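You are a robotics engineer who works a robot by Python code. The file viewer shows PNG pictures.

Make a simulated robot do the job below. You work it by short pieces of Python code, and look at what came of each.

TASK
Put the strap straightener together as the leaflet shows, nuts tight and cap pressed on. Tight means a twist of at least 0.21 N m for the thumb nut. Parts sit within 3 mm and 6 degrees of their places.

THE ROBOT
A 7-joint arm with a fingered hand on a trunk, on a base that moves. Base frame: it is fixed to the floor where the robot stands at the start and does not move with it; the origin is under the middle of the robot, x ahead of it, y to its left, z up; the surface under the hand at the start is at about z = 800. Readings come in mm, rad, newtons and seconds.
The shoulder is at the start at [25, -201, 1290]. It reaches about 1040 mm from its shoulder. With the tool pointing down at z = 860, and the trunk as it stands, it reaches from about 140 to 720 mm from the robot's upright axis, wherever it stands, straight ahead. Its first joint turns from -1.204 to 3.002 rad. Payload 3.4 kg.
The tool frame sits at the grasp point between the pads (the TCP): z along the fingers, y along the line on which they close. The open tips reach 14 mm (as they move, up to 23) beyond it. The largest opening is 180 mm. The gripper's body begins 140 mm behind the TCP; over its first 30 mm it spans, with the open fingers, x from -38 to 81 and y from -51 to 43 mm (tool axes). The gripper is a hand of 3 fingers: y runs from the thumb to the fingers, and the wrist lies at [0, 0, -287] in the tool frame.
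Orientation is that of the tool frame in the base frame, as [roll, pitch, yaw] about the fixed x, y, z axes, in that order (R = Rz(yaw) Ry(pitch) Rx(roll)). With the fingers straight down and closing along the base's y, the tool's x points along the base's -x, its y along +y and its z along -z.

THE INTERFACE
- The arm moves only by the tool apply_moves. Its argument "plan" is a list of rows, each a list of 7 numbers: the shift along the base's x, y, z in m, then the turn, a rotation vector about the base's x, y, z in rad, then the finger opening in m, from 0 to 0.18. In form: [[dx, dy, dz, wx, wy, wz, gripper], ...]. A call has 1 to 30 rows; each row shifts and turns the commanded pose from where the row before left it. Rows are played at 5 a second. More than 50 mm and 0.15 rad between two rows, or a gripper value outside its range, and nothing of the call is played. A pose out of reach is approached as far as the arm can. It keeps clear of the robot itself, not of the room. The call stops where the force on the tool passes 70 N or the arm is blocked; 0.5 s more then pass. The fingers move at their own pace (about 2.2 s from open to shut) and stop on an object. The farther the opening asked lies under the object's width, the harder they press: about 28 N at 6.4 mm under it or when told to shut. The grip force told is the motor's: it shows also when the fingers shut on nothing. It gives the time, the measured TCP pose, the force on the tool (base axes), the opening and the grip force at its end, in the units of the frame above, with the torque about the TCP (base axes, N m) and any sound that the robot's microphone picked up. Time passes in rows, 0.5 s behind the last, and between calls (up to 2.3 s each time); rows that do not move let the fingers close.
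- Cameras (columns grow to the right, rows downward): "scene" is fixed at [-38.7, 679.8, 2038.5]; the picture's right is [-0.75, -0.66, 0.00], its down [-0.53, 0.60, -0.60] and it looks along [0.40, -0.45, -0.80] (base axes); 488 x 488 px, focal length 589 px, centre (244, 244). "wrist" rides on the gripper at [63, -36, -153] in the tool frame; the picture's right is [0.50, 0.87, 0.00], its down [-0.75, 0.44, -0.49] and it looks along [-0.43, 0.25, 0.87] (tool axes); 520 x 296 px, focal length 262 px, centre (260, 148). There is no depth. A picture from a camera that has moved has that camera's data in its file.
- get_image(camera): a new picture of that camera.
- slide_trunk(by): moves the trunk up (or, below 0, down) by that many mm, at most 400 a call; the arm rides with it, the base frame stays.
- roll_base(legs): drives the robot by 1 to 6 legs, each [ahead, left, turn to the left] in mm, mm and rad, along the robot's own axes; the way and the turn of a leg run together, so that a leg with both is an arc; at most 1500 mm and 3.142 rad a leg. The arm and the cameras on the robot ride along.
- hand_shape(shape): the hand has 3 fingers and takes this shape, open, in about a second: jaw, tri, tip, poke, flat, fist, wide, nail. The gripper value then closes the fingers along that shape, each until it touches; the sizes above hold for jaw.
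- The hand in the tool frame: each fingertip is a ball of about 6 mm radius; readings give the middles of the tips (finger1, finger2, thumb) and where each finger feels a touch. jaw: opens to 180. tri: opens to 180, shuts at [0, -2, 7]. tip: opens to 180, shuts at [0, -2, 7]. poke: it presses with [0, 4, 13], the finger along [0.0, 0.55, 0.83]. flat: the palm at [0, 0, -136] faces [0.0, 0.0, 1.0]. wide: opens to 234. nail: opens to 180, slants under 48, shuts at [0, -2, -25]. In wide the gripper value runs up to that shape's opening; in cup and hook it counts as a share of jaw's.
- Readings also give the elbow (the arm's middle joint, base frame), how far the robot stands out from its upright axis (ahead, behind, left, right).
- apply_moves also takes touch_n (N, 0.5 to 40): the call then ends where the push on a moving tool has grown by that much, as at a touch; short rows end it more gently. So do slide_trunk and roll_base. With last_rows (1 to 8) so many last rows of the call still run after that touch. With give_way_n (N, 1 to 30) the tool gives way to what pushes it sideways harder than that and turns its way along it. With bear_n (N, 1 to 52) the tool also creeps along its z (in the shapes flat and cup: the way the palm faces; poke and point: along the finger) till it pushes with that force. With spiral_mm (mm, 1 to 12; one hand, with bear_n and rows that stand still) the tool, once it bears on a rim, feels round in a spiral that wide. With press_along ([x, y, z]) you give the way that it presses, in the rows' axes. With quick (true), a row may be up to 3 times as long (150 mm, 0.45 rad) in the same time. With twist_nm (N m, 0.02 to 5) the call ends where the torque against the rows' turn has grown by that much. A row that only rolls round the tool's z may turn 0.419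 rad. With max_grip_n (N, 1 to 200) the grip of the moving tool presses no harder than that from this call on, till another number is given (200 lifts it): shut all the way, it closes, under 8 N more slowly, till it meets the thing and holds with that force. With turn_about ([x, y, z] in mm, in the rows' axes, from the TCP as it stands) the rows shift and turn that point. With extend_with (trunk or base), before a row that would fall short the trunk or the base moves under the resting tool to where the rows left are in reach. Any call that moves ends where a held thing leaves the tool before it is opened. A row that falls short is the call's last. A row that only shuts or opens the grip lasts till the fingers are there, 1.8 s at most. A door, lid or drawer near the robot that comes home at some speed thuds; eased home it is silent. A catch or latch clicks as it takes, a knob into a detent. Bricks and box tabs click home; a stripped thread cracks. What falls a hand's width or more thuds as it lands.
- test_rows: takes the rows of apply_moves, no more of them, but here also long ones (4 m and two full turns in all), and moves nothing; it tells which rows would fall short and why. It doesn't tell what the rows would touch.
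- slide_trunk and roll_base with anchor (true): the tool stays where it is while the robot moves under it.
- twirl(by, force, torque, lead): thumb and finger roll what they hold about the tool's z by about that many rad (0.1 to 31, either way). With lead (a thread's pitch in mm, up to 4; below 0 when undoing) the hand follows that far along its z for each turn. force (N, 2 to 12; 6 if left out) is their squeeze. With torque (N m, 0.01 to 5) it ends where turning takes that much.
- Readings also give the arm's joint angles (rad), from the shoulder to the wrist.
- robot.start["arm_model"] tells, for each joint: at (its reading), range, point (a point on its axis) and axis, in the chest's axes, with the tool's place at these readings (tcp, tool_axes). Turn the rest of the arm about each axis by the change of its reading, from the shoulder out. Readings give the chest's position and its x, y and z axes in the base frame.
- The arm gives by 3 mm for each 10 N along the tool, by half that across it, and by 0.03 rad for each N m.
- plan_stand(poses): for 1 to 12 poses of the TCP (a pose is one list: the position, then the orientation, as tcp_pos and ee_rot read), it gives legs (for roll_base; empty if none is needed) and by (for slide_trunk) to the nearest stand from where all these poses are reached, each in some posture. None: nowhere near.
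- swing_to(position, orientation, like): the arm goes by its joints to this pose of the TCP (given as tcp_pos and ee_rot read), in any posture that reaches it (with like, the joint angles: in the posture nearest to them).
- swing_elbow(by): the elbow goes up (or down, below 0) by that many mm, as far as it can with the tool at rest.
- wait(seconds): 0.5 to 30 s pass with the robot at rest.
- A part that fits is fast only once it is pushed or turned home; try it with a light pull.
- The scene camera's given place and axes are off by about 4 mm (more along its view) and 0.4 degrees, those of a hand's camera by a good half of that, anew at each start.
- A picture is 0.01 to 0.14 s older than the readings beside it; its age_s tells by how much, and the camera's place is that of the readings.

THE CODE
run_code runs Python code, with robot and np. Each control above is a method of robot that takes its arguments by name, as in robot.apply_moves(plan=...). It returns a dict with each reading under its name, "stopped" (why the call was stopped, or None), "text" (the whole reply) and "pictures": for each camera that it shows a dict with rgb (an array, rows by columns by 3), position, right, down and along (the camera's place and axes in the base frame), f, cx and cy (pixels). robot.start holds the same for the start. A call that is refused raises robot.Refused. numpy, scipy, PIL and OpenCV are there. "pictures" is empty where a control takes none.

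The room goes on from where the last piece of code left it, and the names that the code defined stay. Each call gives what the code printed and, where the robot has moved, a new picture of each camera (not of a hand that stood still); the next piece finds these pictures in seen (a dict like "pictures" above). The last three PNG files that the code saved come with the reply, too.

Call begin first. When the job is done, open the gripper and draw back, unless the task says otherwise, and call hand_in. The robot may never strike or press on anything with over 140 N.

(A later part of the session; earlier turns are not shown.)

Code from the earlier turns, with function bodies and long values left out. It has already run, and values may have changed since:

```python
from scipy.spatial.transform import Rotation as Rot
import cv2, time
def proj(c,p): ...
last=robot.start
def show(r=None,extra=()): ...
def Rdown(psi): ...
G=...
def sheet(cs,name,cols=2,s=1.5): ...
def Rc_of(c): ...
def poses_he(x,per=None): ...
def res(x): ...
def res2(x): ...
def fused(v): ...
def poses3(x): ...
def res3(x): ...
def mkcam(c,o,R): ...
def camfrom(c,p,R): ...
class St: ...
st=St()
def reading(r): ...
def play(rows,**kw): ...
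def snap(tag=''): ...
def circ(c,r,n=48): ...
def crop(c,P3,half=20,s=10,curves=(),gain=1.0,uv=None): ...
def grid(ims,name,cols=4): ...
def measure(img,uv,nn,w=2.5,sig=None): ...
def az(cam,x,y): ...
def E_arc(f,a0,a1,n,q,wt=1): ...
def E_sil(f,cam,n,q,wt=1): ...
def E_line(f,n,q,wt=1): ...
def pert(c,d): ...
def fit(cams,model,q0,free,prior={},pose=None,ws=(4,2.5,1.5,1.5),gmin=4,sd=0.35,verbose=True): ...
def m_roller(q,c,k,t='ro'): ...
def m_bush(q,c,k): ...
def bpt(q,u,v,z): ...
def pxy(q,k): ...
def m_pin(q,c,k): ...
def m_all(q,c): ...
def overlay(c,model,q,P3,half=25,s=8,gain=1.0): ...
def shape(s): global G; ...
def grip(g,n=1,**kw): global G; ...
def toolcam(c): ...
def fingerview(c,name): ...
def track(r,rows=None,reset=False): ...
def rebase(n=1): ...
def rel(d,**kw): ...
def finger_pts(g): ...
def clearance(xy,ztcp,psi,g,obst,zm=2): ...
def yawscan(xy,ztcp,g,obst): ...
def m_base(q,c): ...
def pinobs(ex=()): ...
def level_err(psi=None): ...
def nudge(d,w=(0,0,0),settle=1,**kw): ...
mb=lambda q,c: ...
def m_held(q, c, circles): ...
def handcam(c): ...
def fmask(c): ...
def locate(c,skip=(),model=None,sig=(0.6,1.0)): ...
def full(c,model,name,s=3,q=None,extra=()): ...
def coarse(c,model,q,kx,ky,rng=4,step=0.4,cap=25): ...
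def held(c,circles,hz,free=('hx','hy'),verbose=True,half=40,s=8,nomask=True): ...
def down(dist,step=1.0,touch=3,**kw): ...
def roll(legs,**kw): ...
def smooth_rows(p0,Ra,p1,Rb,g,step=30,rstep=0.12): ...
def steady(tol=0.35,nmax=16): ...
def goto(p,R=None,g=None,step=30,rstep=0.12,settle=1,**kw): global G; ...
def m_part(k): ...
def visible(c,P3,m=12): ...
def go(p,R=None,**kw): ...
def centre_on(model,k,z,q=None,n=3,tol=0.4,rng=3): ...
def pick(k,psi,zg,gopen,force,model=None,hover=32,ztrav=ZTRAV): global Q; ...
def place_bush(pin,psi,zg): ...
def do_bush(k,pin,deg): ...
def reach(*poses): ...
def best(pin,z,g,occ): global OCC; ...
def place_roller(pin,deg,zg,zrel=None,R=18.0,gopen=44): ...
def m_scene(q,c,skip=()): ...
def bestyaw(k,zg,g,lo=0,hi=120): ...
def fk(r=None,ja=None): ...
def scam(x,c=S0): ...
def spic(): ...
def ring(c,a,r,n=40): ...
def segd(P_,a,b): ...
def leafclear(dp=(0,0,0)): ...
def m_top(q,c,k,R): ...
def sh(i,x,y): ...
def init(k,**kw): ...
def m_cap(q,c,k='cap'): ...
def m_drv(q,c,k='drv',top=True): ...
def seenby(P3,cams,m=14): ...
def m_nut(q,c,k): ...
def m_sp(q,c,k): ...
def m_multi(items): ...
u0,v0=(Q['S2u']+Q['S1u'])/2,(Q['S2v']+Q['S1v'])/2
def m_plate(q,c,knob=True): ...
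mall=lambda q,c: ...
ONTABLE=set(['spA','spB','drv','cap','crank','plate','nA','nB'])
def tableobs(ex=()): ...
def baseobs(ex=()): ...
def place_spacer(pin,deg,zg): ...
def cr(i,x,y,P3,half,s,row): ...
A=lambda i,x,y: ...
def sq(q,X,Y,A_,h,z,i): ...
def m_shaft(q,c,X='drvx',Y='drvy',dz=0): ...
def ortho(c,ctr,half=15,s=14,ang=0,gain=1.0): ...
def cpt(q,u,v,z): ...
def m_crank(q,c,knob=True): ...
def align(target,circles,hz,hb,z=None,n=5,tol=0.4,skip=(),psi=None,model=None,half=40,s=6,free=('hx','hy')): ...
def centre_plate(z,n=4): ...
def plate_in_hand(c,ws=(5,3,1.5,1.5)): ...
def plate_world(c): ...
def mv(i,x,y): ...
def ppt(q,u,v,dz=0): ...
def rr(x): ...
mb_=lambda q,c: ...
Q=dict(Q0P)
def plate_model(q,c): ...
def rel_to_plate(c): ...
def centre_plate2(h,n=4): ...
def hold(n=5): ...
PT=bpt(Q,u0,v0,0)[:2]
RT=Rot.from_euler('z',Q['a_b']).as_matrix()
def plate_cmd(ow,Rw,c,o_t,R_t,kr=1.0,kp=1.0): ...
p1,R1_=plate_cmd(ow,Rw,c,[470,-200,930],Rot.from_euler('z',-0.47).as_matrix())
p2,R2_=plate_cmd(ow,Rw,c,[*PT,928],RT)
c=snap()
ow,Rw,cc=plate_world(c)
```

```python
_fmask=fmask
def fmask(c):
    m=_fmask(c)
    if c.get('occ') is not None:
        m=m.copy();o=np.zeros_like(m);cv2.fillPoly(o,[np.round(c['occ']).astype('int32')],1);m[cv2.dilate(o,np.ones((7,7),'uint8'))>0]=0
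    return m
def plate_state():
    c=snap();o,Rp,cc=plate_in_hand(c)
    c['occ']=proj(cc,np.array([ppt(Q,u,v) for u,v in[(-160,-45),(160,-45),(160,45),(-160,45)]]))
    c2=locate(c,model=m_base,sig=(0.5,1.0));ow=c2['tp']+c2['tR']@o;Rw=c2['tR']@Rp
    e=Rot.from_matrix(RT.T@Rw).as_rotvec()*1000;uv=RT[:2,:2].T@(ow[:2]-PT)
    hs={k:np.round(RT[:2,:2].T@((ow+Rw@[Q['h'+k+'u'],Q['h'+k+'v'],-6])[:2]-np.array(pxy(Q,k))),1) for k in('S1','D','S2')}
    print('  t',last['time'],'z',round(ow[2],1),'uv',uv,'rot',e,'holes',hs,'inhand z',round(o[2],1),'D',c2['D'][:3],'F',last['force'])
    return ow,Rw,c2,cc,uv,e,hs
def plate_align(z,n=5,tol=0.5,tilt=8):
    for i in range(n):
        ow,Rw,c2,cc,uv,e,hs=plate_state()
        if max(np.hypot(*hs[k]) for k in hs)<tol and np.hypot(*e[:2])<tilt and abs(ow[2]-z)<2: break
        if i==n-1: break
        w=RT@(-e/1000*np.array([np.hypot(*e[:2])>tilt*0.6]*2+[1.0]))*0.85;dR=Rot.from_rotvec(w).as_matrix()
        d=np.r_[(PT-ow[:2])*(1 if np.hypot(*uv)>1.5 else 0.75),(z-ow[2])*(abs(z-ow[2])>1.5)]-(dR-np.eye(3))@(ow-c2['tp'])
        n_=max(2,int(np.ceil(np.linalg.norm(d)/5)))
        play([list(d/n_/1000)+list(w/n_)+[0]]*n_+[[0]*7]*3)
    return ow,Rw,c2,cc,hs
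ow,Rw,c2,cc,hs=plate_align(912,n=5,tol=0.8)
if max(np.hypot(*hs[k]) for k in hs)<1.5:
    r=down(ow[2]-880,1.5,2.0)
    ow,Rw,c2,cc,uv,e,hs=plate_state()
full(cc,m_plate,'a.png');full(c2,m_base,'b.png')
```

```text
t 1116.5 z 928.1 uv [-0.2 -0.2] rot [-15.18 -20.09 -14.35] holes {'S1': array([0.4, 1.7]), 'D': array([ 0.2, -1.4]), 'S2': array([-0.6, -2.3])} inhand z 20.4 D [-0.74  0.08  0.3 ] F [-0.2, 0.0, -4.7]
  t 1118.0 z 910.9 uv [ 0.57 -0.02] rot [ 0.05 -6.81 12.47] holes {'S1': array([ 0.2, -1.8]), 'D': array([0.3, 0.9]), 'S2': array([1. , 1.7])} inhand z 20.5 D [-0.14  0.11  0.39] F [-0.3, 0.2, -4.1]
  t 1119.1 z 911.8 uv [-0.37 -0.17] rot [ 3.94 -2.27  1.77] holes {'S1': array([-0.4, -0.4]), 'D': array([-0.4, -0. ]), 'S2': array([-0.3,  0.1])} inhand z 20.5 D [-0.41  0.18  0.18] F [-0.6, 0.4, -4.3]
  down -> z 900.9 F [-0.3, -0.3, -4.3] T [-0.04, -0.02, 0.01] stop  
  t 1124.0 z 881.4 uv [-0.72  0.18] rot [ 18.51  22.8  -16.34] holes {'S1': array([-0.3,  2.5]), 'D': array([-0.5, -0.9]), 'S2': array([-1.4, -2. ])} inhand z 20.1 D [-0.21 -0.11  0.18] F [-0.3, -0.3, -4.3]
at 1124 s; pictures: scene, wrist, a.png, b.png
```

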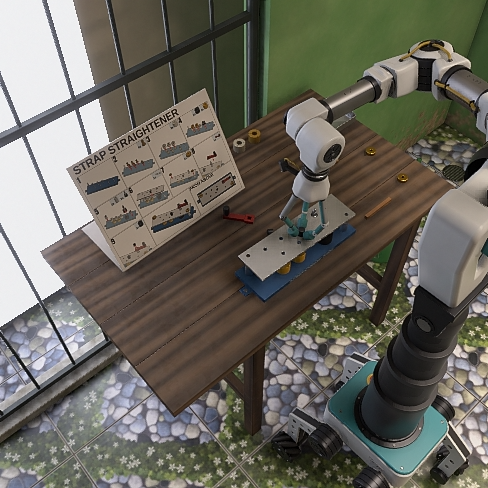

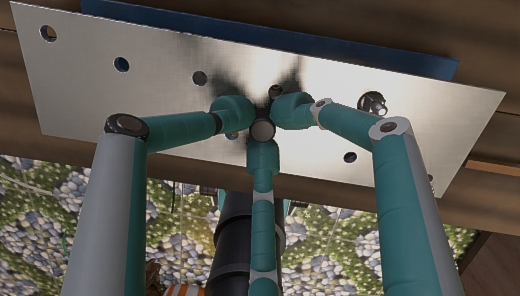

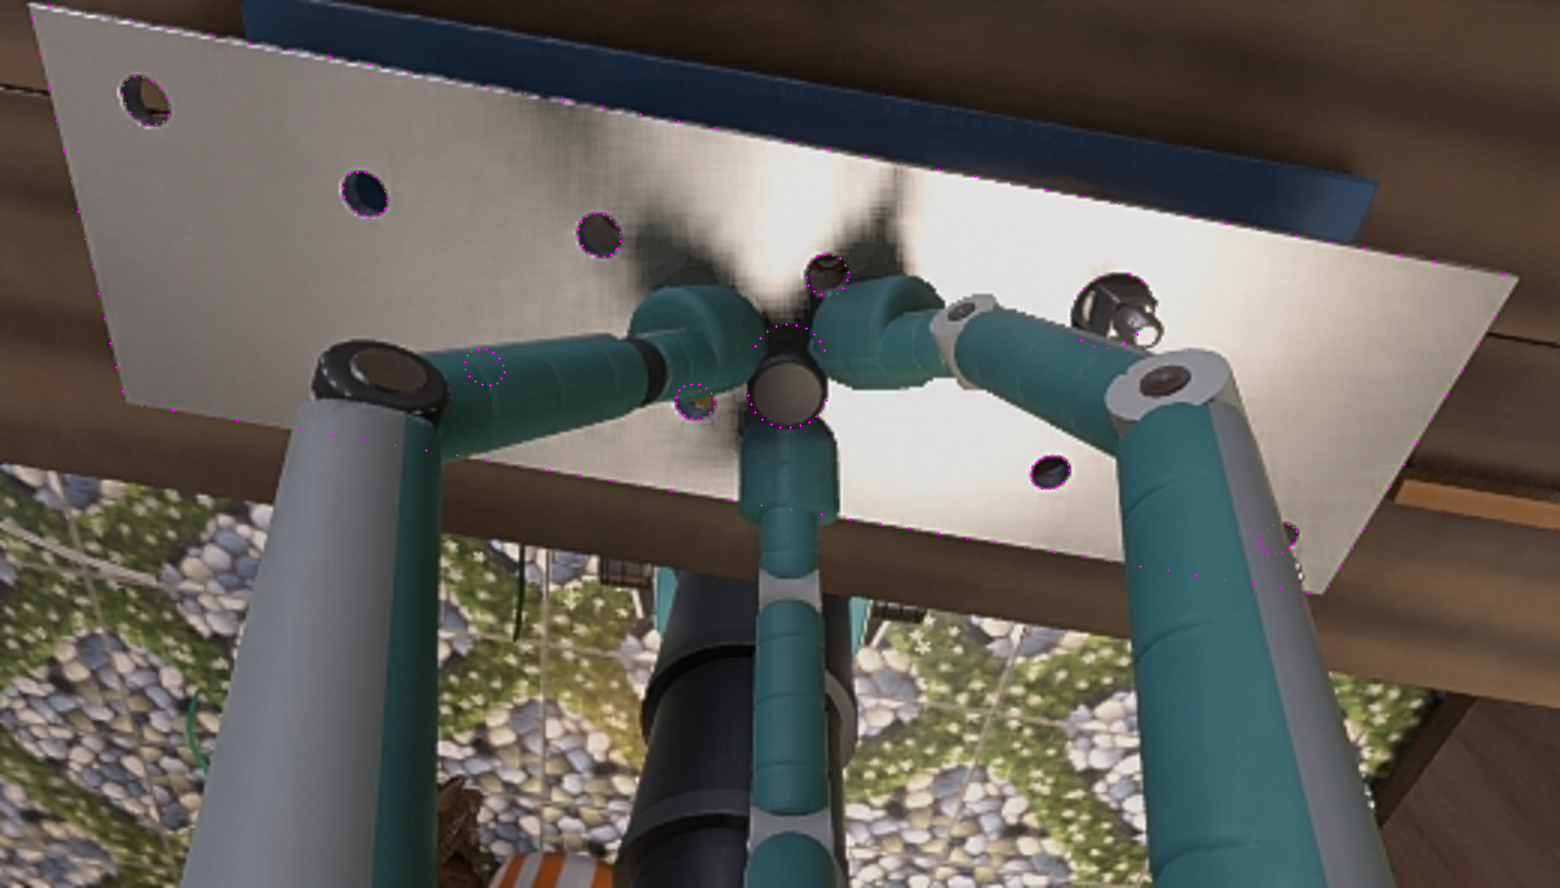

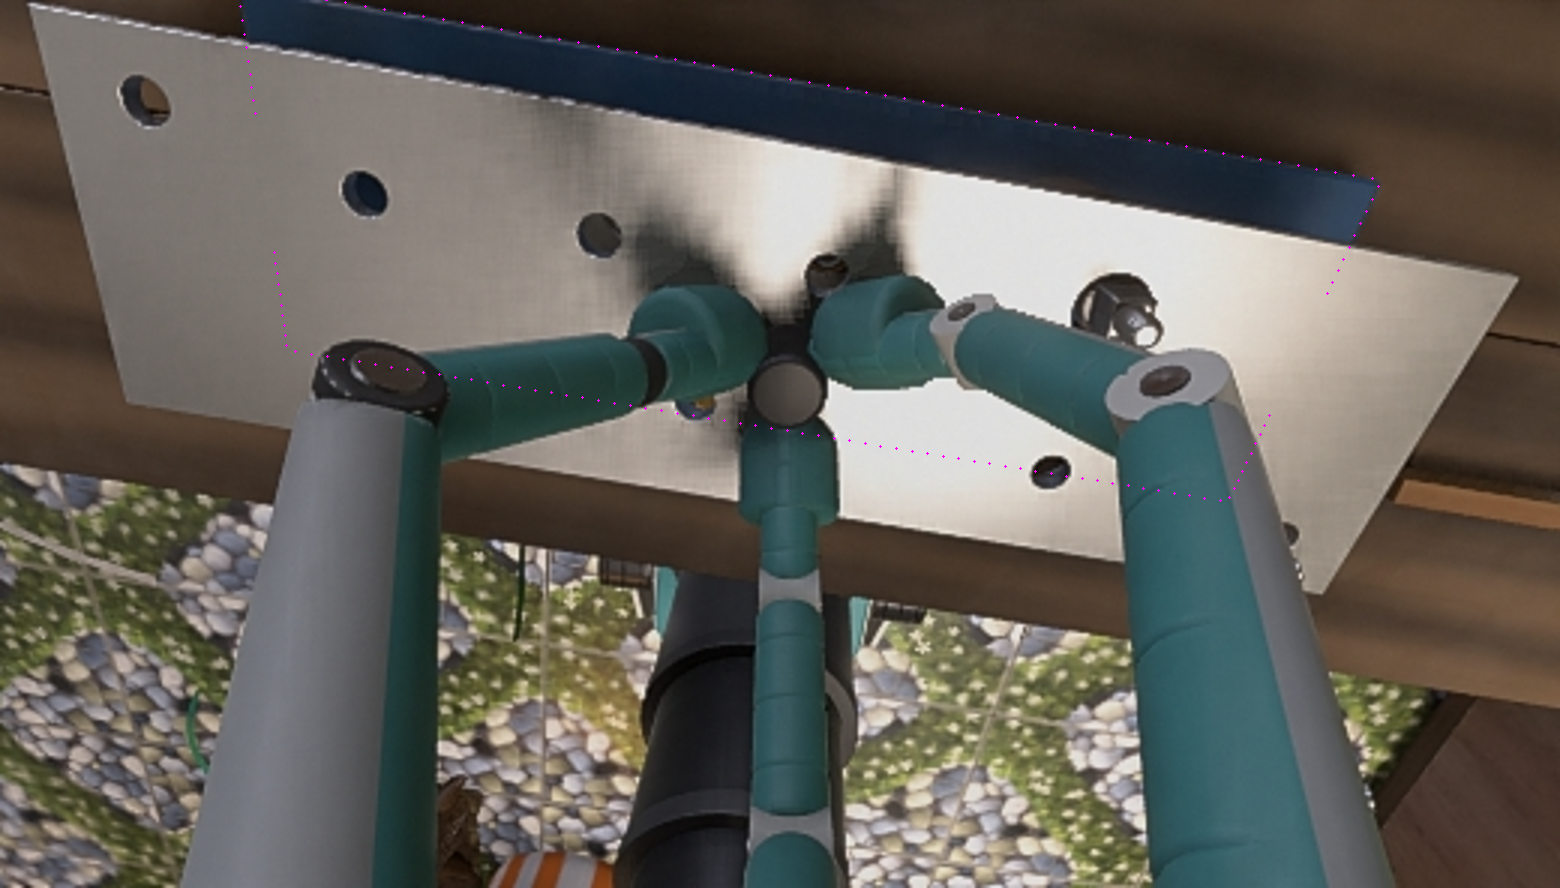

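```python
for i in range(3):
    play([[0]*7]*2);plate_state()
print(last['fingertips'],last['gripper_force'])
ow,Rw,c2,cc,hs=plate_align(879,n=6,tol=0.5,tilt=7)
full(cc,m_plate,'a.png')
```

```text
t 1124.7 z 881.2 uv [-0.69  0.09] rot [17.88  7.35 -7.21] holes {'S1': array([-0.5,  1.2]), 'D': array([-0.6, -0.3]), 'S2': array([-1. , -0.8])} inhand z 20.2 D [-0.22  0.02  0.05] F [0.0, 0.1, -3.5]
  t 1125.7 z 881.5 uv [-0.86  0.12] rot [20.13 23.4  -5.69] holes {'S1': array([-0.8,  1. ]), 'D': array([-0.9, -0.2]), 'S2': array([-1.2, -0.5])} inhand z 20.1 D [-0.23 -0.04  0.21] F [0.0, 0.2, -5.1]
  t 1126.3 z 881.5 uv [-0.8   0.17] rot [20.06 19.86 -6.94] holes {'S1': array([-0.7,  1.2]), 'D': array([-0.8, -0.2]), 'S2': array([-1.2, -0.6])} inhand z 20.1 D [-0.24 -0.07  0.23] F [1.4, -0.2, -4.6]
[[10.8, 5.7, 6.9], [-10.5, 6.7, 6.7], [-0.4, -11.3, 6.7]] 10.7
  t 1126.3 z 881.4 uv [-0.81  0.17] rot [19.98 19.81 -6.92] holes {'S1': array([-0.7,  1.2]), 'D': array([-0.8, -0.2]), 'S2': array([-1.2, -0.6])} inhand z 20.1 D [-0.24 -0.06  0.21] F [1.4, -0.2, -4.6]
  t 1127.4 z 878.0 uv [ 0.15 -0.77] rot [ -6.45 -22.39  -3.64] holes {'S1': array([ 0.4, -0.3]), 'D': array([ 0.3, -1.1]), 'S2': array([ 0.1, -1.3])} inhand z 20.3 D [-0.16 -0.15  0.58] F [0.8, 0.5, -4.4]
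  t 1128.8 z 878.4 uv [0.36 0.01] rot [-5.33  3.19  6.16] holes {'S1': array([ 0.2, -0.9]), 'D': array([0.2, 0.4]), 'S2': array([0.5, 0.8])} inhand z 20.4 D [-0.1   0.53 -0.08] F [0.1, 0.9, -4.7]
  t 1129.9 z 878.1 uv [-0.4   0.74] rot [-1.56 -1.69 -2.61] holes {'S1': array([-0.3,  1.1]), 'D': array([-0.3,  0.5]), 'S2': array([-0.5,  0.4])} inhand z 20.4 D [-0.43  0.62  0.04] F [-0.5, -0.3, -4.9]
  t 1131.0 z 878.8 uv [-0.34 -0.09] rot [-1.74 -0.98 -1.36] holes {'S1': array([-0.3,  0.1]), 'D': array([-0.3, -0.2]), 'S2': array([-0.4, -0.3])} inhand z 20.4 D [-0.84  0.14  0.06] F [-0.3, 0.0, -5.3]
  t 1132.6 z 878.5 uv [-0.29  0.4 ] rot [-2.15  8.05 -8.87] holes {'S1': array([-0.1,  1.6]), 'D': array([-0.1, -0.3]), 'S2': array([-0.6, -0.9])} inhand z 20.2 D [-0.73  0.   -0.02] F [-0.6, 0.2, -4.5]
at 1133 s; pictures: scene, wrist, a.png
```

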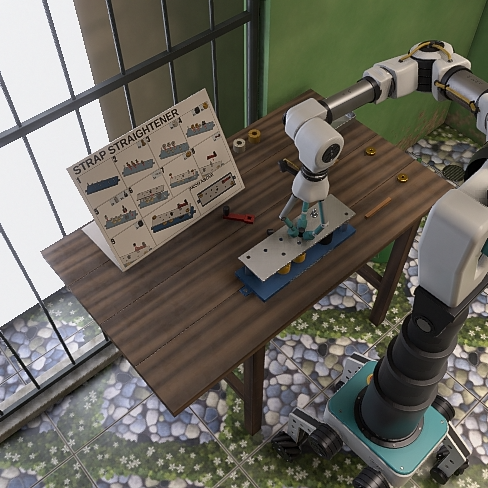

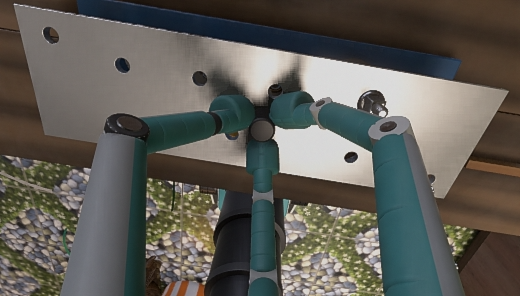

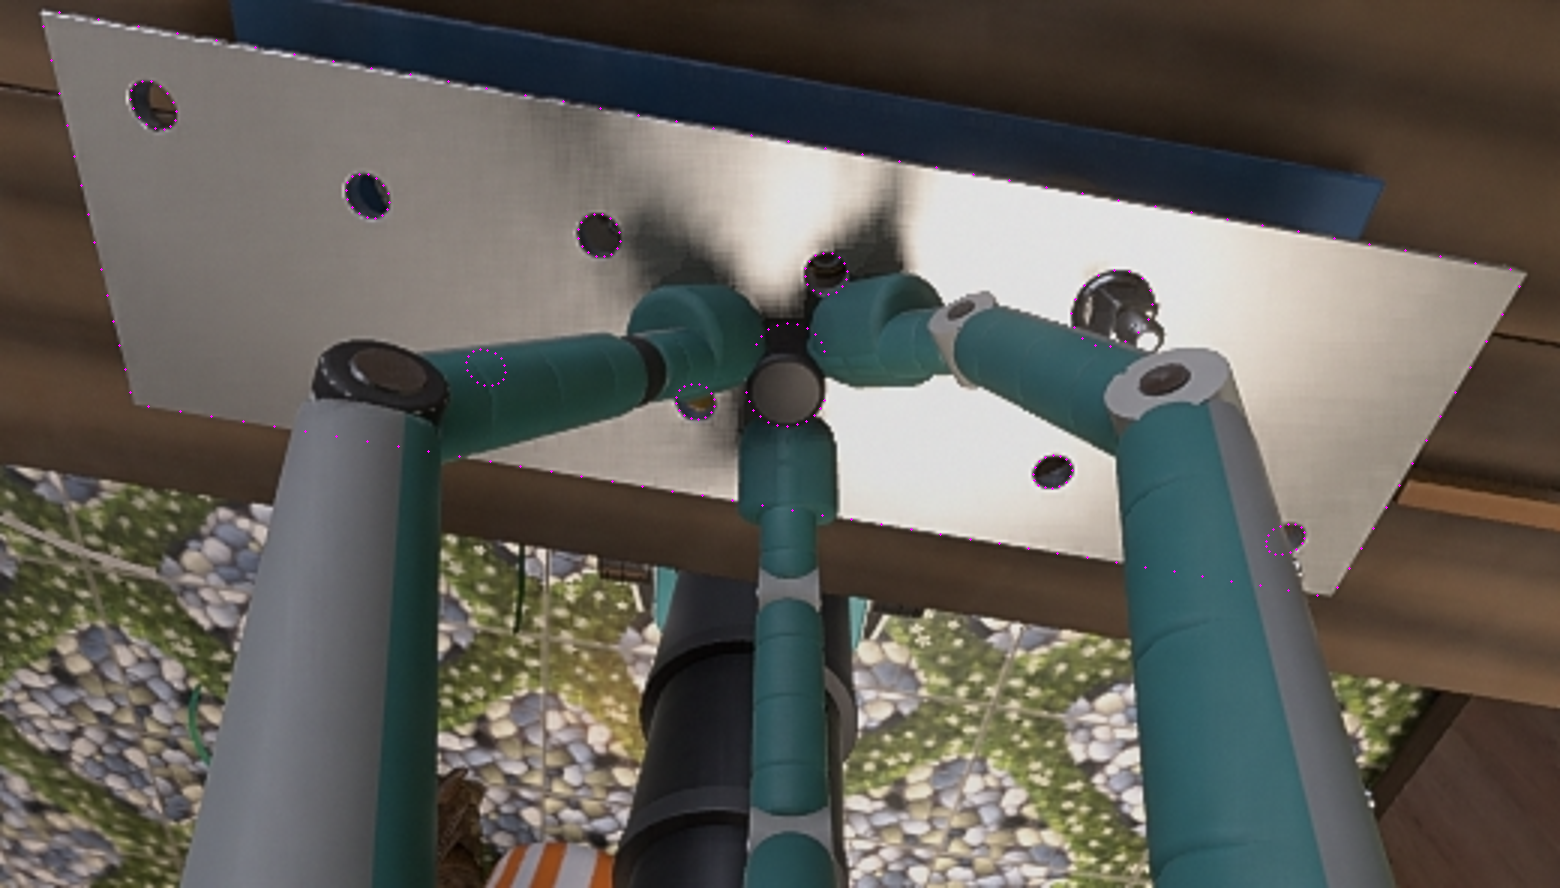

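```python
def plate_mean(n=3):
    out=[]
    for i in range(n):
        play([[0]*7]*(3+i%2));s_=plate_state();out.append(np.r_[s_[4],s_[0][2],s_[5]])
    return np.mean(out,0),s_
def plate_fix(m,s_,dz=0,tiltgain=0.7):
    ow,Rw,c2=s_[:3];w=RT@(-m[3:]/1000*np.array([tiltgain,tiltgain,0.9]));dR=Rot.from_rotvec(w).as_matrix()
    d=np.r_[-RT[:2,:2]@m[:2]*0.8,dz]-(dR-np.eye(3))@(ow-c2['tp'])
    f=np.array([.1,.25,.3,.25,.1]);play([list(d*a/1000)+list(w*a)+[0] for a in f]+[[0]*7]*6)
play([[0]*7]*10)
for it in range(3):
    m,s_=plate_mean();print('mean',m)
    if np.hypot(*m[:2])<0.45 and abs(m[5])<2.5 and np.hypot(*m[3:5])<10: break
    plate_fix(m,s_,dz=877.5-m[2] if abs(877.5-m[2])>1 else 0)
for i in range(4):
    r=down(2.5,0.5,2.0);s_=plate_state()
    if r['stopped'] or np.hypot(*s_[5][:2])>28: break
full(s_[3],m_plate,'a.png')
```

```text
t 1136.0 z 878.4 uv [-0.07  0.32] rot [-1.62 -0.87  7.84] holes {'S1': array([-0.3, -0.8]), 'D': array([-0.2,  0.9]), 'S2': array([0.2, 1.4])} inhand z 20.3 D [-0.81  0.01 -0.07] F [-0.6, 0.1, -5.3]
  t 1136.9 z 878.4 uv [-0.17  0.28] rot [-5.37  0.1  -7.86] holes {'S1': array([0.1, 1.3]), 'D': array([ 0. , -0.3]), 'S2': array([-0.4, -0.8])} inhand z 20.4 D [-0.71  0.09  0.  ] F [-0.1, -0.7, -4.3]
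  t 1137.6 z 878.4 uv [-0.12  0.32] rot [-6.32 -3.58 -5.64] holes {'S1': array([0.1, 1.1]), 'D': array([ 0. , -0.1]), 'S2': array([-0.3, -0.5])} inhand z 20.4 D [-0.7   0.07 -0.02] F [-0.3, -0.8, -4.5]
mean [ -0.12   0.31 878.38  -4.43  -1.45  -1.88]
  down -> z 896.9 F [0.7, 0.0, -4.7] T [-0.03, 0.0, -0.04] stop  
  t 1138.9 z 876.3 uv [-0.28  0.45] rot [-6.7  -2.71 -5.84] holes {'S1': array([-0.1,  1.2]), 'D': array([-0.1, -0. ]), 'S2': array([-0.4, -0.4])} inhand z 20.4 D [-0.4   0.57 -0.46] F [0.7, 0.0, -4.7]
  down -> z 893.3 F [-0.4, 0.0, -4.0] T [-0.02, 0.02, 0.01] stop  
  t 1140.3 z 873.5 uv [ 0.49 -0.18] rot [-5.47 -4.47 -5.13] holes {'S1': array([0.7, 0.5]), 'D': array([ 0.6, -0.6]), 'S2': array([ 0.4, -0.9])} inhand z 20.4 D [-0.49  0.27  0.35] F [-0.4, 0.0, -4.0]
  down -> z 890.9 F [0.2, -0.4, -4.4] T [-0.01, 0.0, 0.0] stop  
  t 1141.9 z 870.6 uv [0.31 0.09] rot [-5.63 -4.83 -6.16] holes {'S1': array([0.5, 0.9]), 'D': array([ 0.5, -0.4]), 'S2': array([ 0.1, -0.8])} inhand z 20.4 D [-0.18 -0.04 -0.22] F [0.2, -0.4, -4.4]
  down -> z 887.1 F [-0.7, -0.3, -4.2] T [0.0, -0.01, -0.05] stop  
  t 1143.2 z 867.1 uv [ 0.5  -0.18] rot [-7.93 -4.27 -5.08] holes {'S1': array([0.7, 0.5]), 'D': array([ 0.6, -0.6]), 'S2': array([ 0.4, -0.9])} inhand z 20.4 D [-0.9   0.05  0.09] F [-0.7, -0.3, -4.2]
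at 1143 s; pictures: scene, wrist, a.png
```

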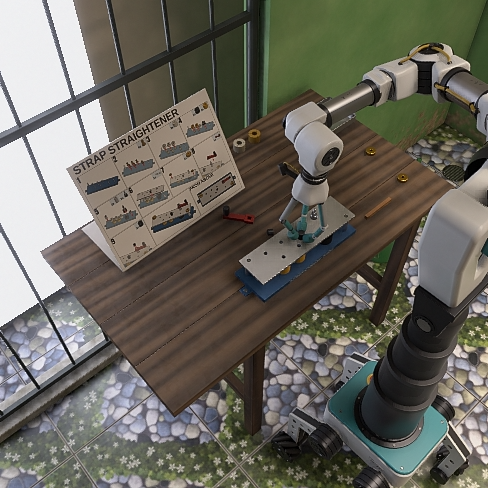

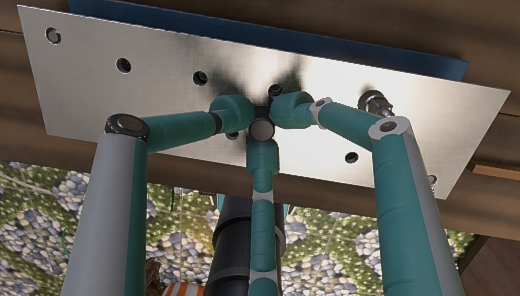

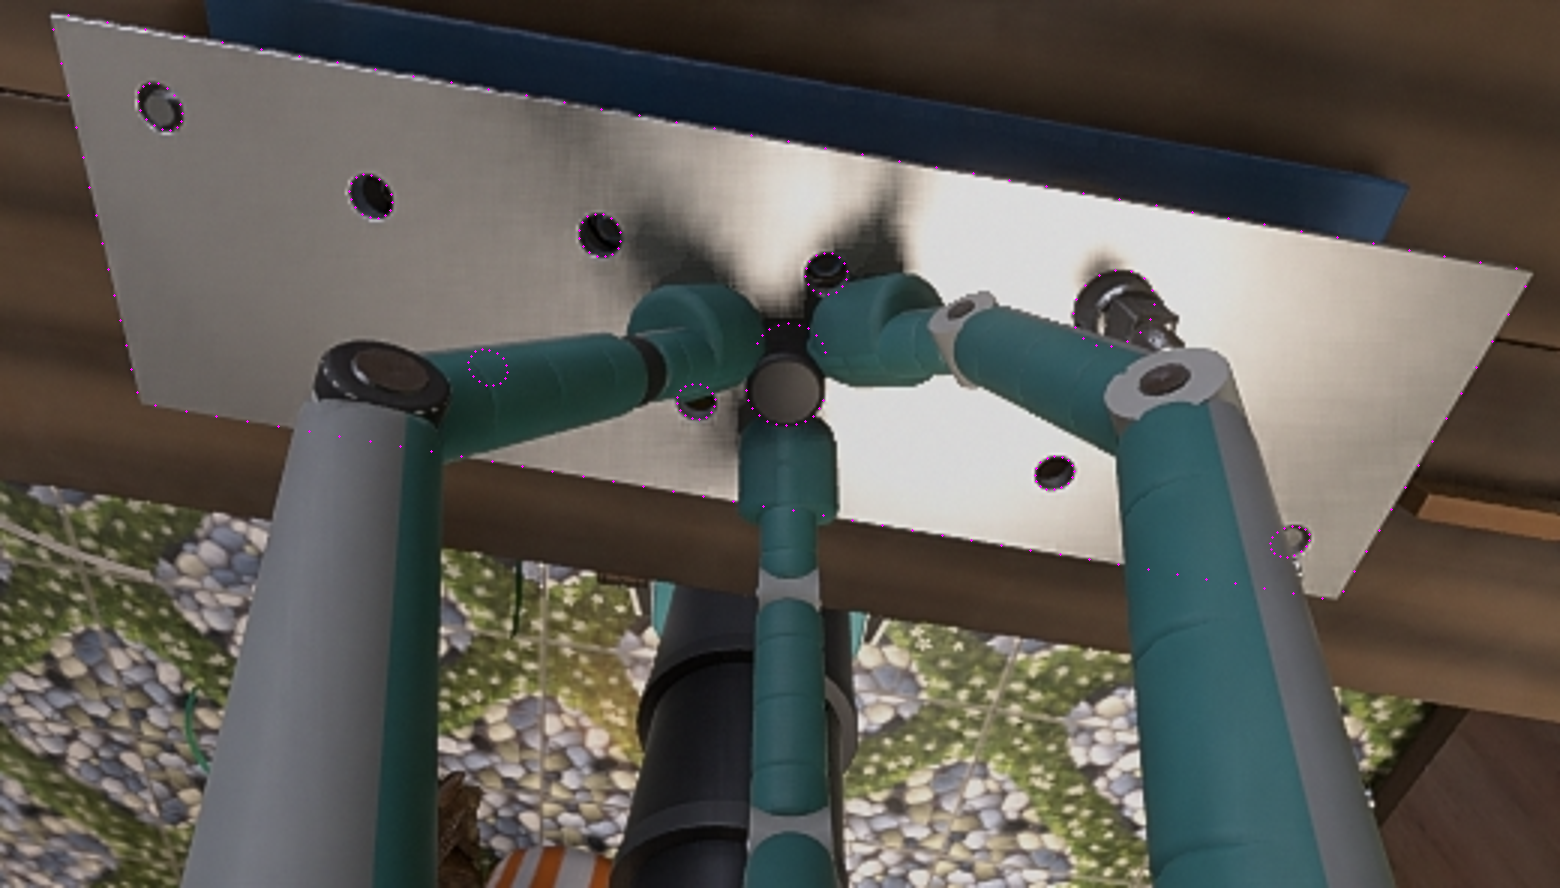

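```python
for i in range(5):
    r=down(3.5,0.7,3.0);s_=plate_state()
    if r['stopped'] or np.hypot(*s_[5][:2])>28: break
hold(6);s_=plate_state();print(last.get('touch'))
full(s_[3],m_plate,'a.png')
```

```text
down -> z 885.0 F [0.2, 0.0, -4.3] T [0.01, 0.04, -0.01] stop  
  t 1144.7 z 865.1 uv [-0.11 -0.05] rot [-6.96 -3.65  7.16] holes {'S1': array([-0.3, -1.1]), 'D': array([-0.2,  0.4]), 'S2': array([0.1, 0.9])} inhand z 20.4 D [-0.42  0.33  0.23] F [0.2, 0.0, -4.3]
  down -> z 881.6 F [0.0, 0.0, -4.3] T [-0.01, 0.01, 0.03] stop  
  t 1146.0 z 861.6 uv [ 0.07 -0.08] rot [-10.49  -6.87   5.94] holes {'S1': array([-0.1, -1. ]), 'D': array([-0. ,  0.3]), 'S2': array([0.3, 0.7])} inhand z 20.5 D [-0.09  0.36  0.28] F [0.0, 0.0, -4.3]
  down -> z 878.1 F [-0.3, 0.8, -4.6] T [-0.06, 0.02, -0.01] stop  
  t 1147.3 z 857.8 uv [-0.08  0.25] rot [-13.85 -13.04  -4.68] holes {'S1': array([0.2, 0.8]), 'D': array([ 0.1, -0.2]), 'S2': array([-0.2, -0.5])} inhand z 20.6 D [-0.15  0.35  0.01] F [-0.3, 0.8, -4.6]
  down -> z 875.6 F [0.2, 0.7, -5.1] T [-0.03, -0.02, -0.02] stop  
  t 1148.6 z 855.1 uv [-1.32  0.28] rot [-9.38 -2.47 -5.37] holes {'S1': array([-1.1,  1. ]), 'D': array([-1.2, -0.2]), 'S2': array([-1.5, -0.5])} inhand z 20.6 D [-0.23  0.16 -0.24] F [0.2, 0.7, -5.1]
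  down -> z 873.7 F [0.4, -0.5, -3.1] T [-0.02, -0.02, -0.02] stop stopped in row 5: the force on the tool changed by as much as was aske 
  t 1150.0 z 853.7 uv [ 0.1  -0.01] rot [-4.75 -1.83 -6.65] holes {'S1': array([0.3, 0.9]), 'D': array([ 0.3, -0.5]), 'S2': array([-0.1, -1. ])} inhand z 20.4 D [-0.58  0.2   0.11] F [0.4, -0.5, -3.1]
  t 1151.6 z 873.6 meanF [-0.45, 0.26, -2.7] T [-0.01, -0.02, 0.01] gap 15.1 gf 10.9 tips [[10.8, 5.7, 6.9], [-11.5, 7.1, 6.6], [0.3, -13.9, 7.9]] 
  t 1151.6 z 853.7 uv [0.17 0.06] rot [-7.95 -1.88 -6.57] holes {'S1': array([0.4, 0.9]), 'D': array([ 0.3, -0.5]), 'S2': array([-0. , -0.9])} inhand z 20.3 D [-0.57  0.2   0.14] F [-0.2, -0.3, -1.4]
[[6.8, 3.6, 6.7], [-8.3, 5.3, 6.3], [0.1, -9.4, 4.8]]
at 1152 s; pictures: scene, wrist, a.png
```

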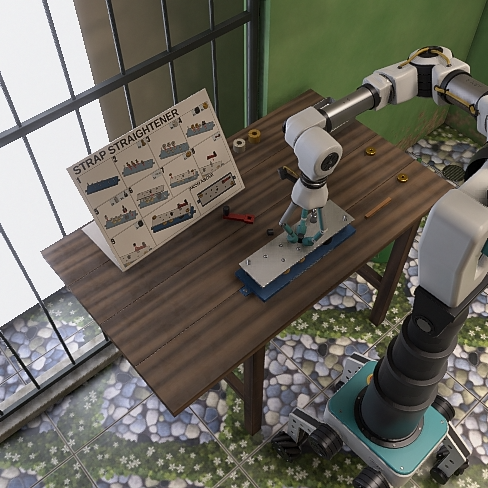

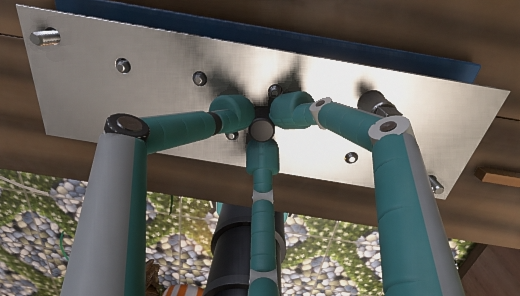

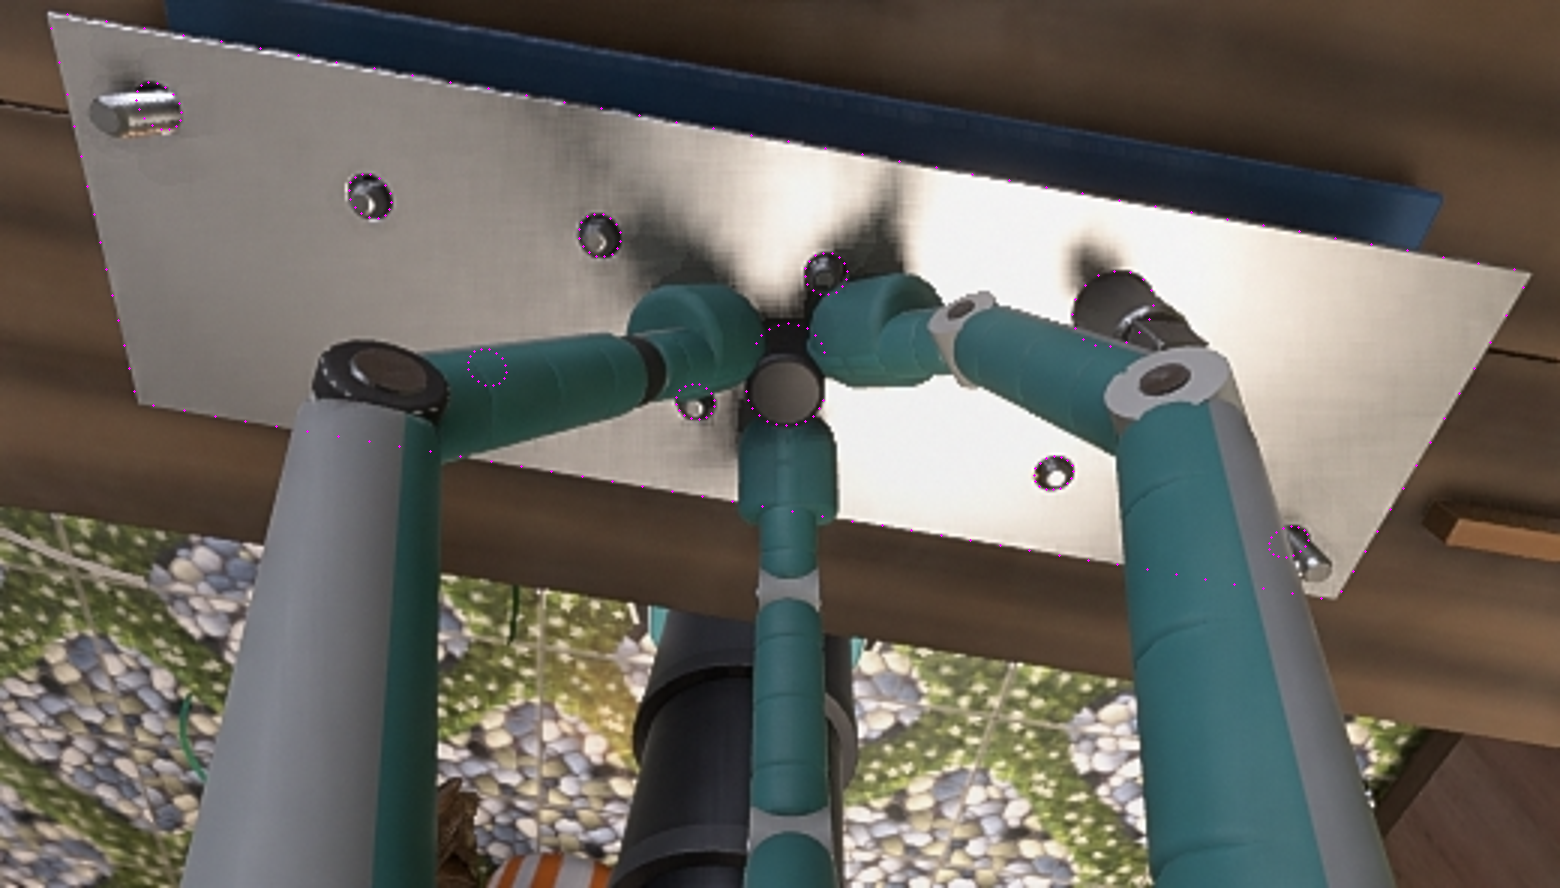

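```python
r=down(1.5,0.5,3.0);hold(5);plate_state()
grip(27,3);show(extra=['touch']);goto(st.p+[0,0,60],step=10)
rebase();go((452,-84,960),Rdown(np.radians(152)));grip(180,2);ONTABLE.discard('plate')
AV=[]
for p,a in [((452,-84,950),152),((455,-60,945),90),((440,-130,945),40)]:
    go(p,Rdown(np.radians(a)));AV.append(snap())
QP=dict(Q,px=PT[0],py=PT[1],a_p=Q['a_b'],plz=854,a_pu=0,a_pv=0)
def m_pl_edges(q,c): return m_plate(q,c,False)[9:]
QP,AV2,D=fit(AV,m_pl_edges,QP,['px','py','a_p','plz','a_pu','a_pv'],pose=(0.45,0.9),ws=(2.5,1.5));print(PT,Q['a_b'])
sheet(AV,'a.png',2,1.5)
```

```text
down -> z 873.4 F [0.2, -0.8, -0.6] T [0.0, 0.03, 0.0] stop  
  t 1153.9 z 873.4 meanF [-0.42, 0.11, 0.06] T [-0.03, 0.01, -0.01] gap 14.6 gf 11.1 tips [[10.8, 5.7, 6.9], [-11.5, 7.1, 6.6], [-0.2, -12.6, 7.2]] 
  t 1153.9 z 853.7 uv [0.08 0.06] rot [-6.38 -1.68 -6.32] holes {'S1': array([0.3, 0.9]), 'D': array([ 0.2, -0.5]), 'S2': array([-0.1, -0.9])} inhand z 20.1 D [-0.6   0.27  0.11] F [-0.8, -0.3, -1.3]
t 1156.3 stop None tcp [449.5, -88.7, 873.6] rot [-3.078, -0.013, -0.506] F [0.6, 0.5, -0.4] T [0.02, -0.01, 0.0] gap 26.9 gf 0.0 ('touch', None)
px=452.85±0.28 py=-85.87±0.54 a_p=-1.7142±0.00 plz=854.36±0.37 a_pu=-0.0037±0.00 a_pv=-0.0006±0.01 | n 224 med 0.1
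[452.35 -84.35] -1.7074187827626863
at 1172 s; pictures: scene, wrist, a.png
```

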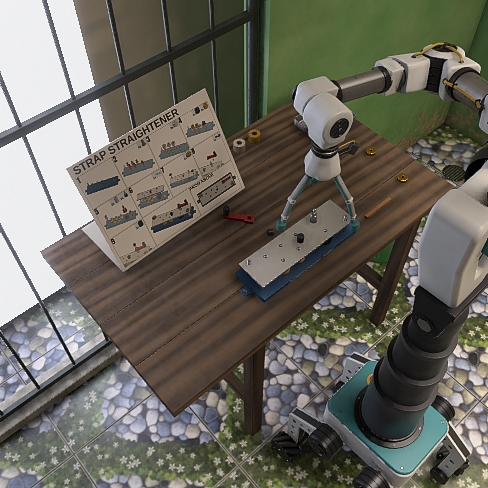

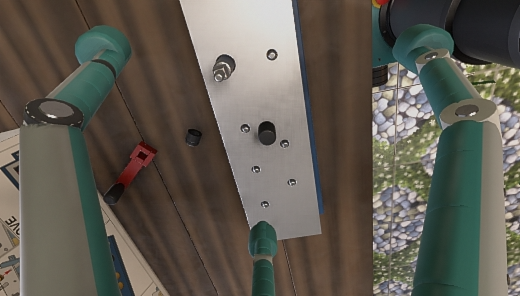

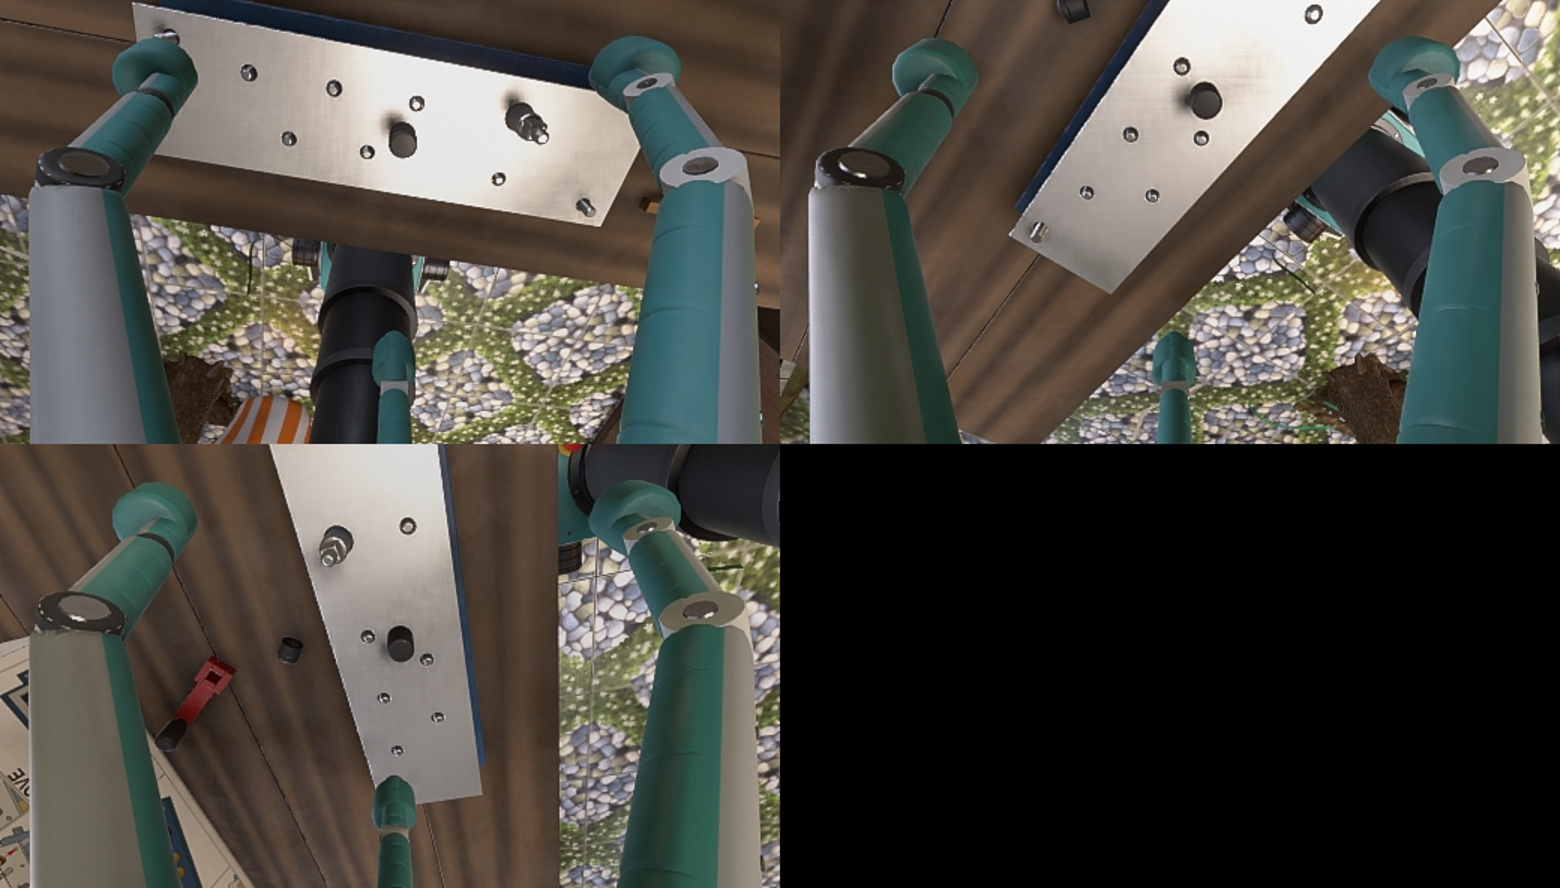

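```python
go((430,-300,950),Rdown(np.radians(120)));shape('tip');grip(70,3)
NV=[]
for p,a in [((Q['nBx']+35,Q['nBy']-5,850),150),((Q['nBx']-25,Q['nBy']-30,850),30),((Q['nBx'],Q['nBy'],850),90)]:
    go((p[0],p[1],900),Rdown(np.radians(a)));go(p,step=20);NV.append(snap());go((p[0],p[1],880))
q,NV2,D=fit(NV,lambda q,c:m_nut(q,c,'nB'),Q,['nBx','nBy','nuH','nuR','nuB'],pose=(0.45,0.9),ws=(2.5,1.5))
grid([crop(c,np.array([Q['nBx'],Q['nBy'],808]),30,9,gain=1.3) for c in NV]+[overlay(c,lambda q,c:m_nut(q,c,'nB'),q,np.array([Q['nBx'],Q['nBy'],808]),30,9,gain=1.3) for c in NV2],'a.png',3)
```

```text
nBx=384.33±0.29 nBy=-482.68±0.29 nuH=12.49±0.42 nuR=13.72±0.05 nuB=4.44±0.05 | n 191 med 0.32
at 1206 s; pictures: scene, wrist, a.png
```

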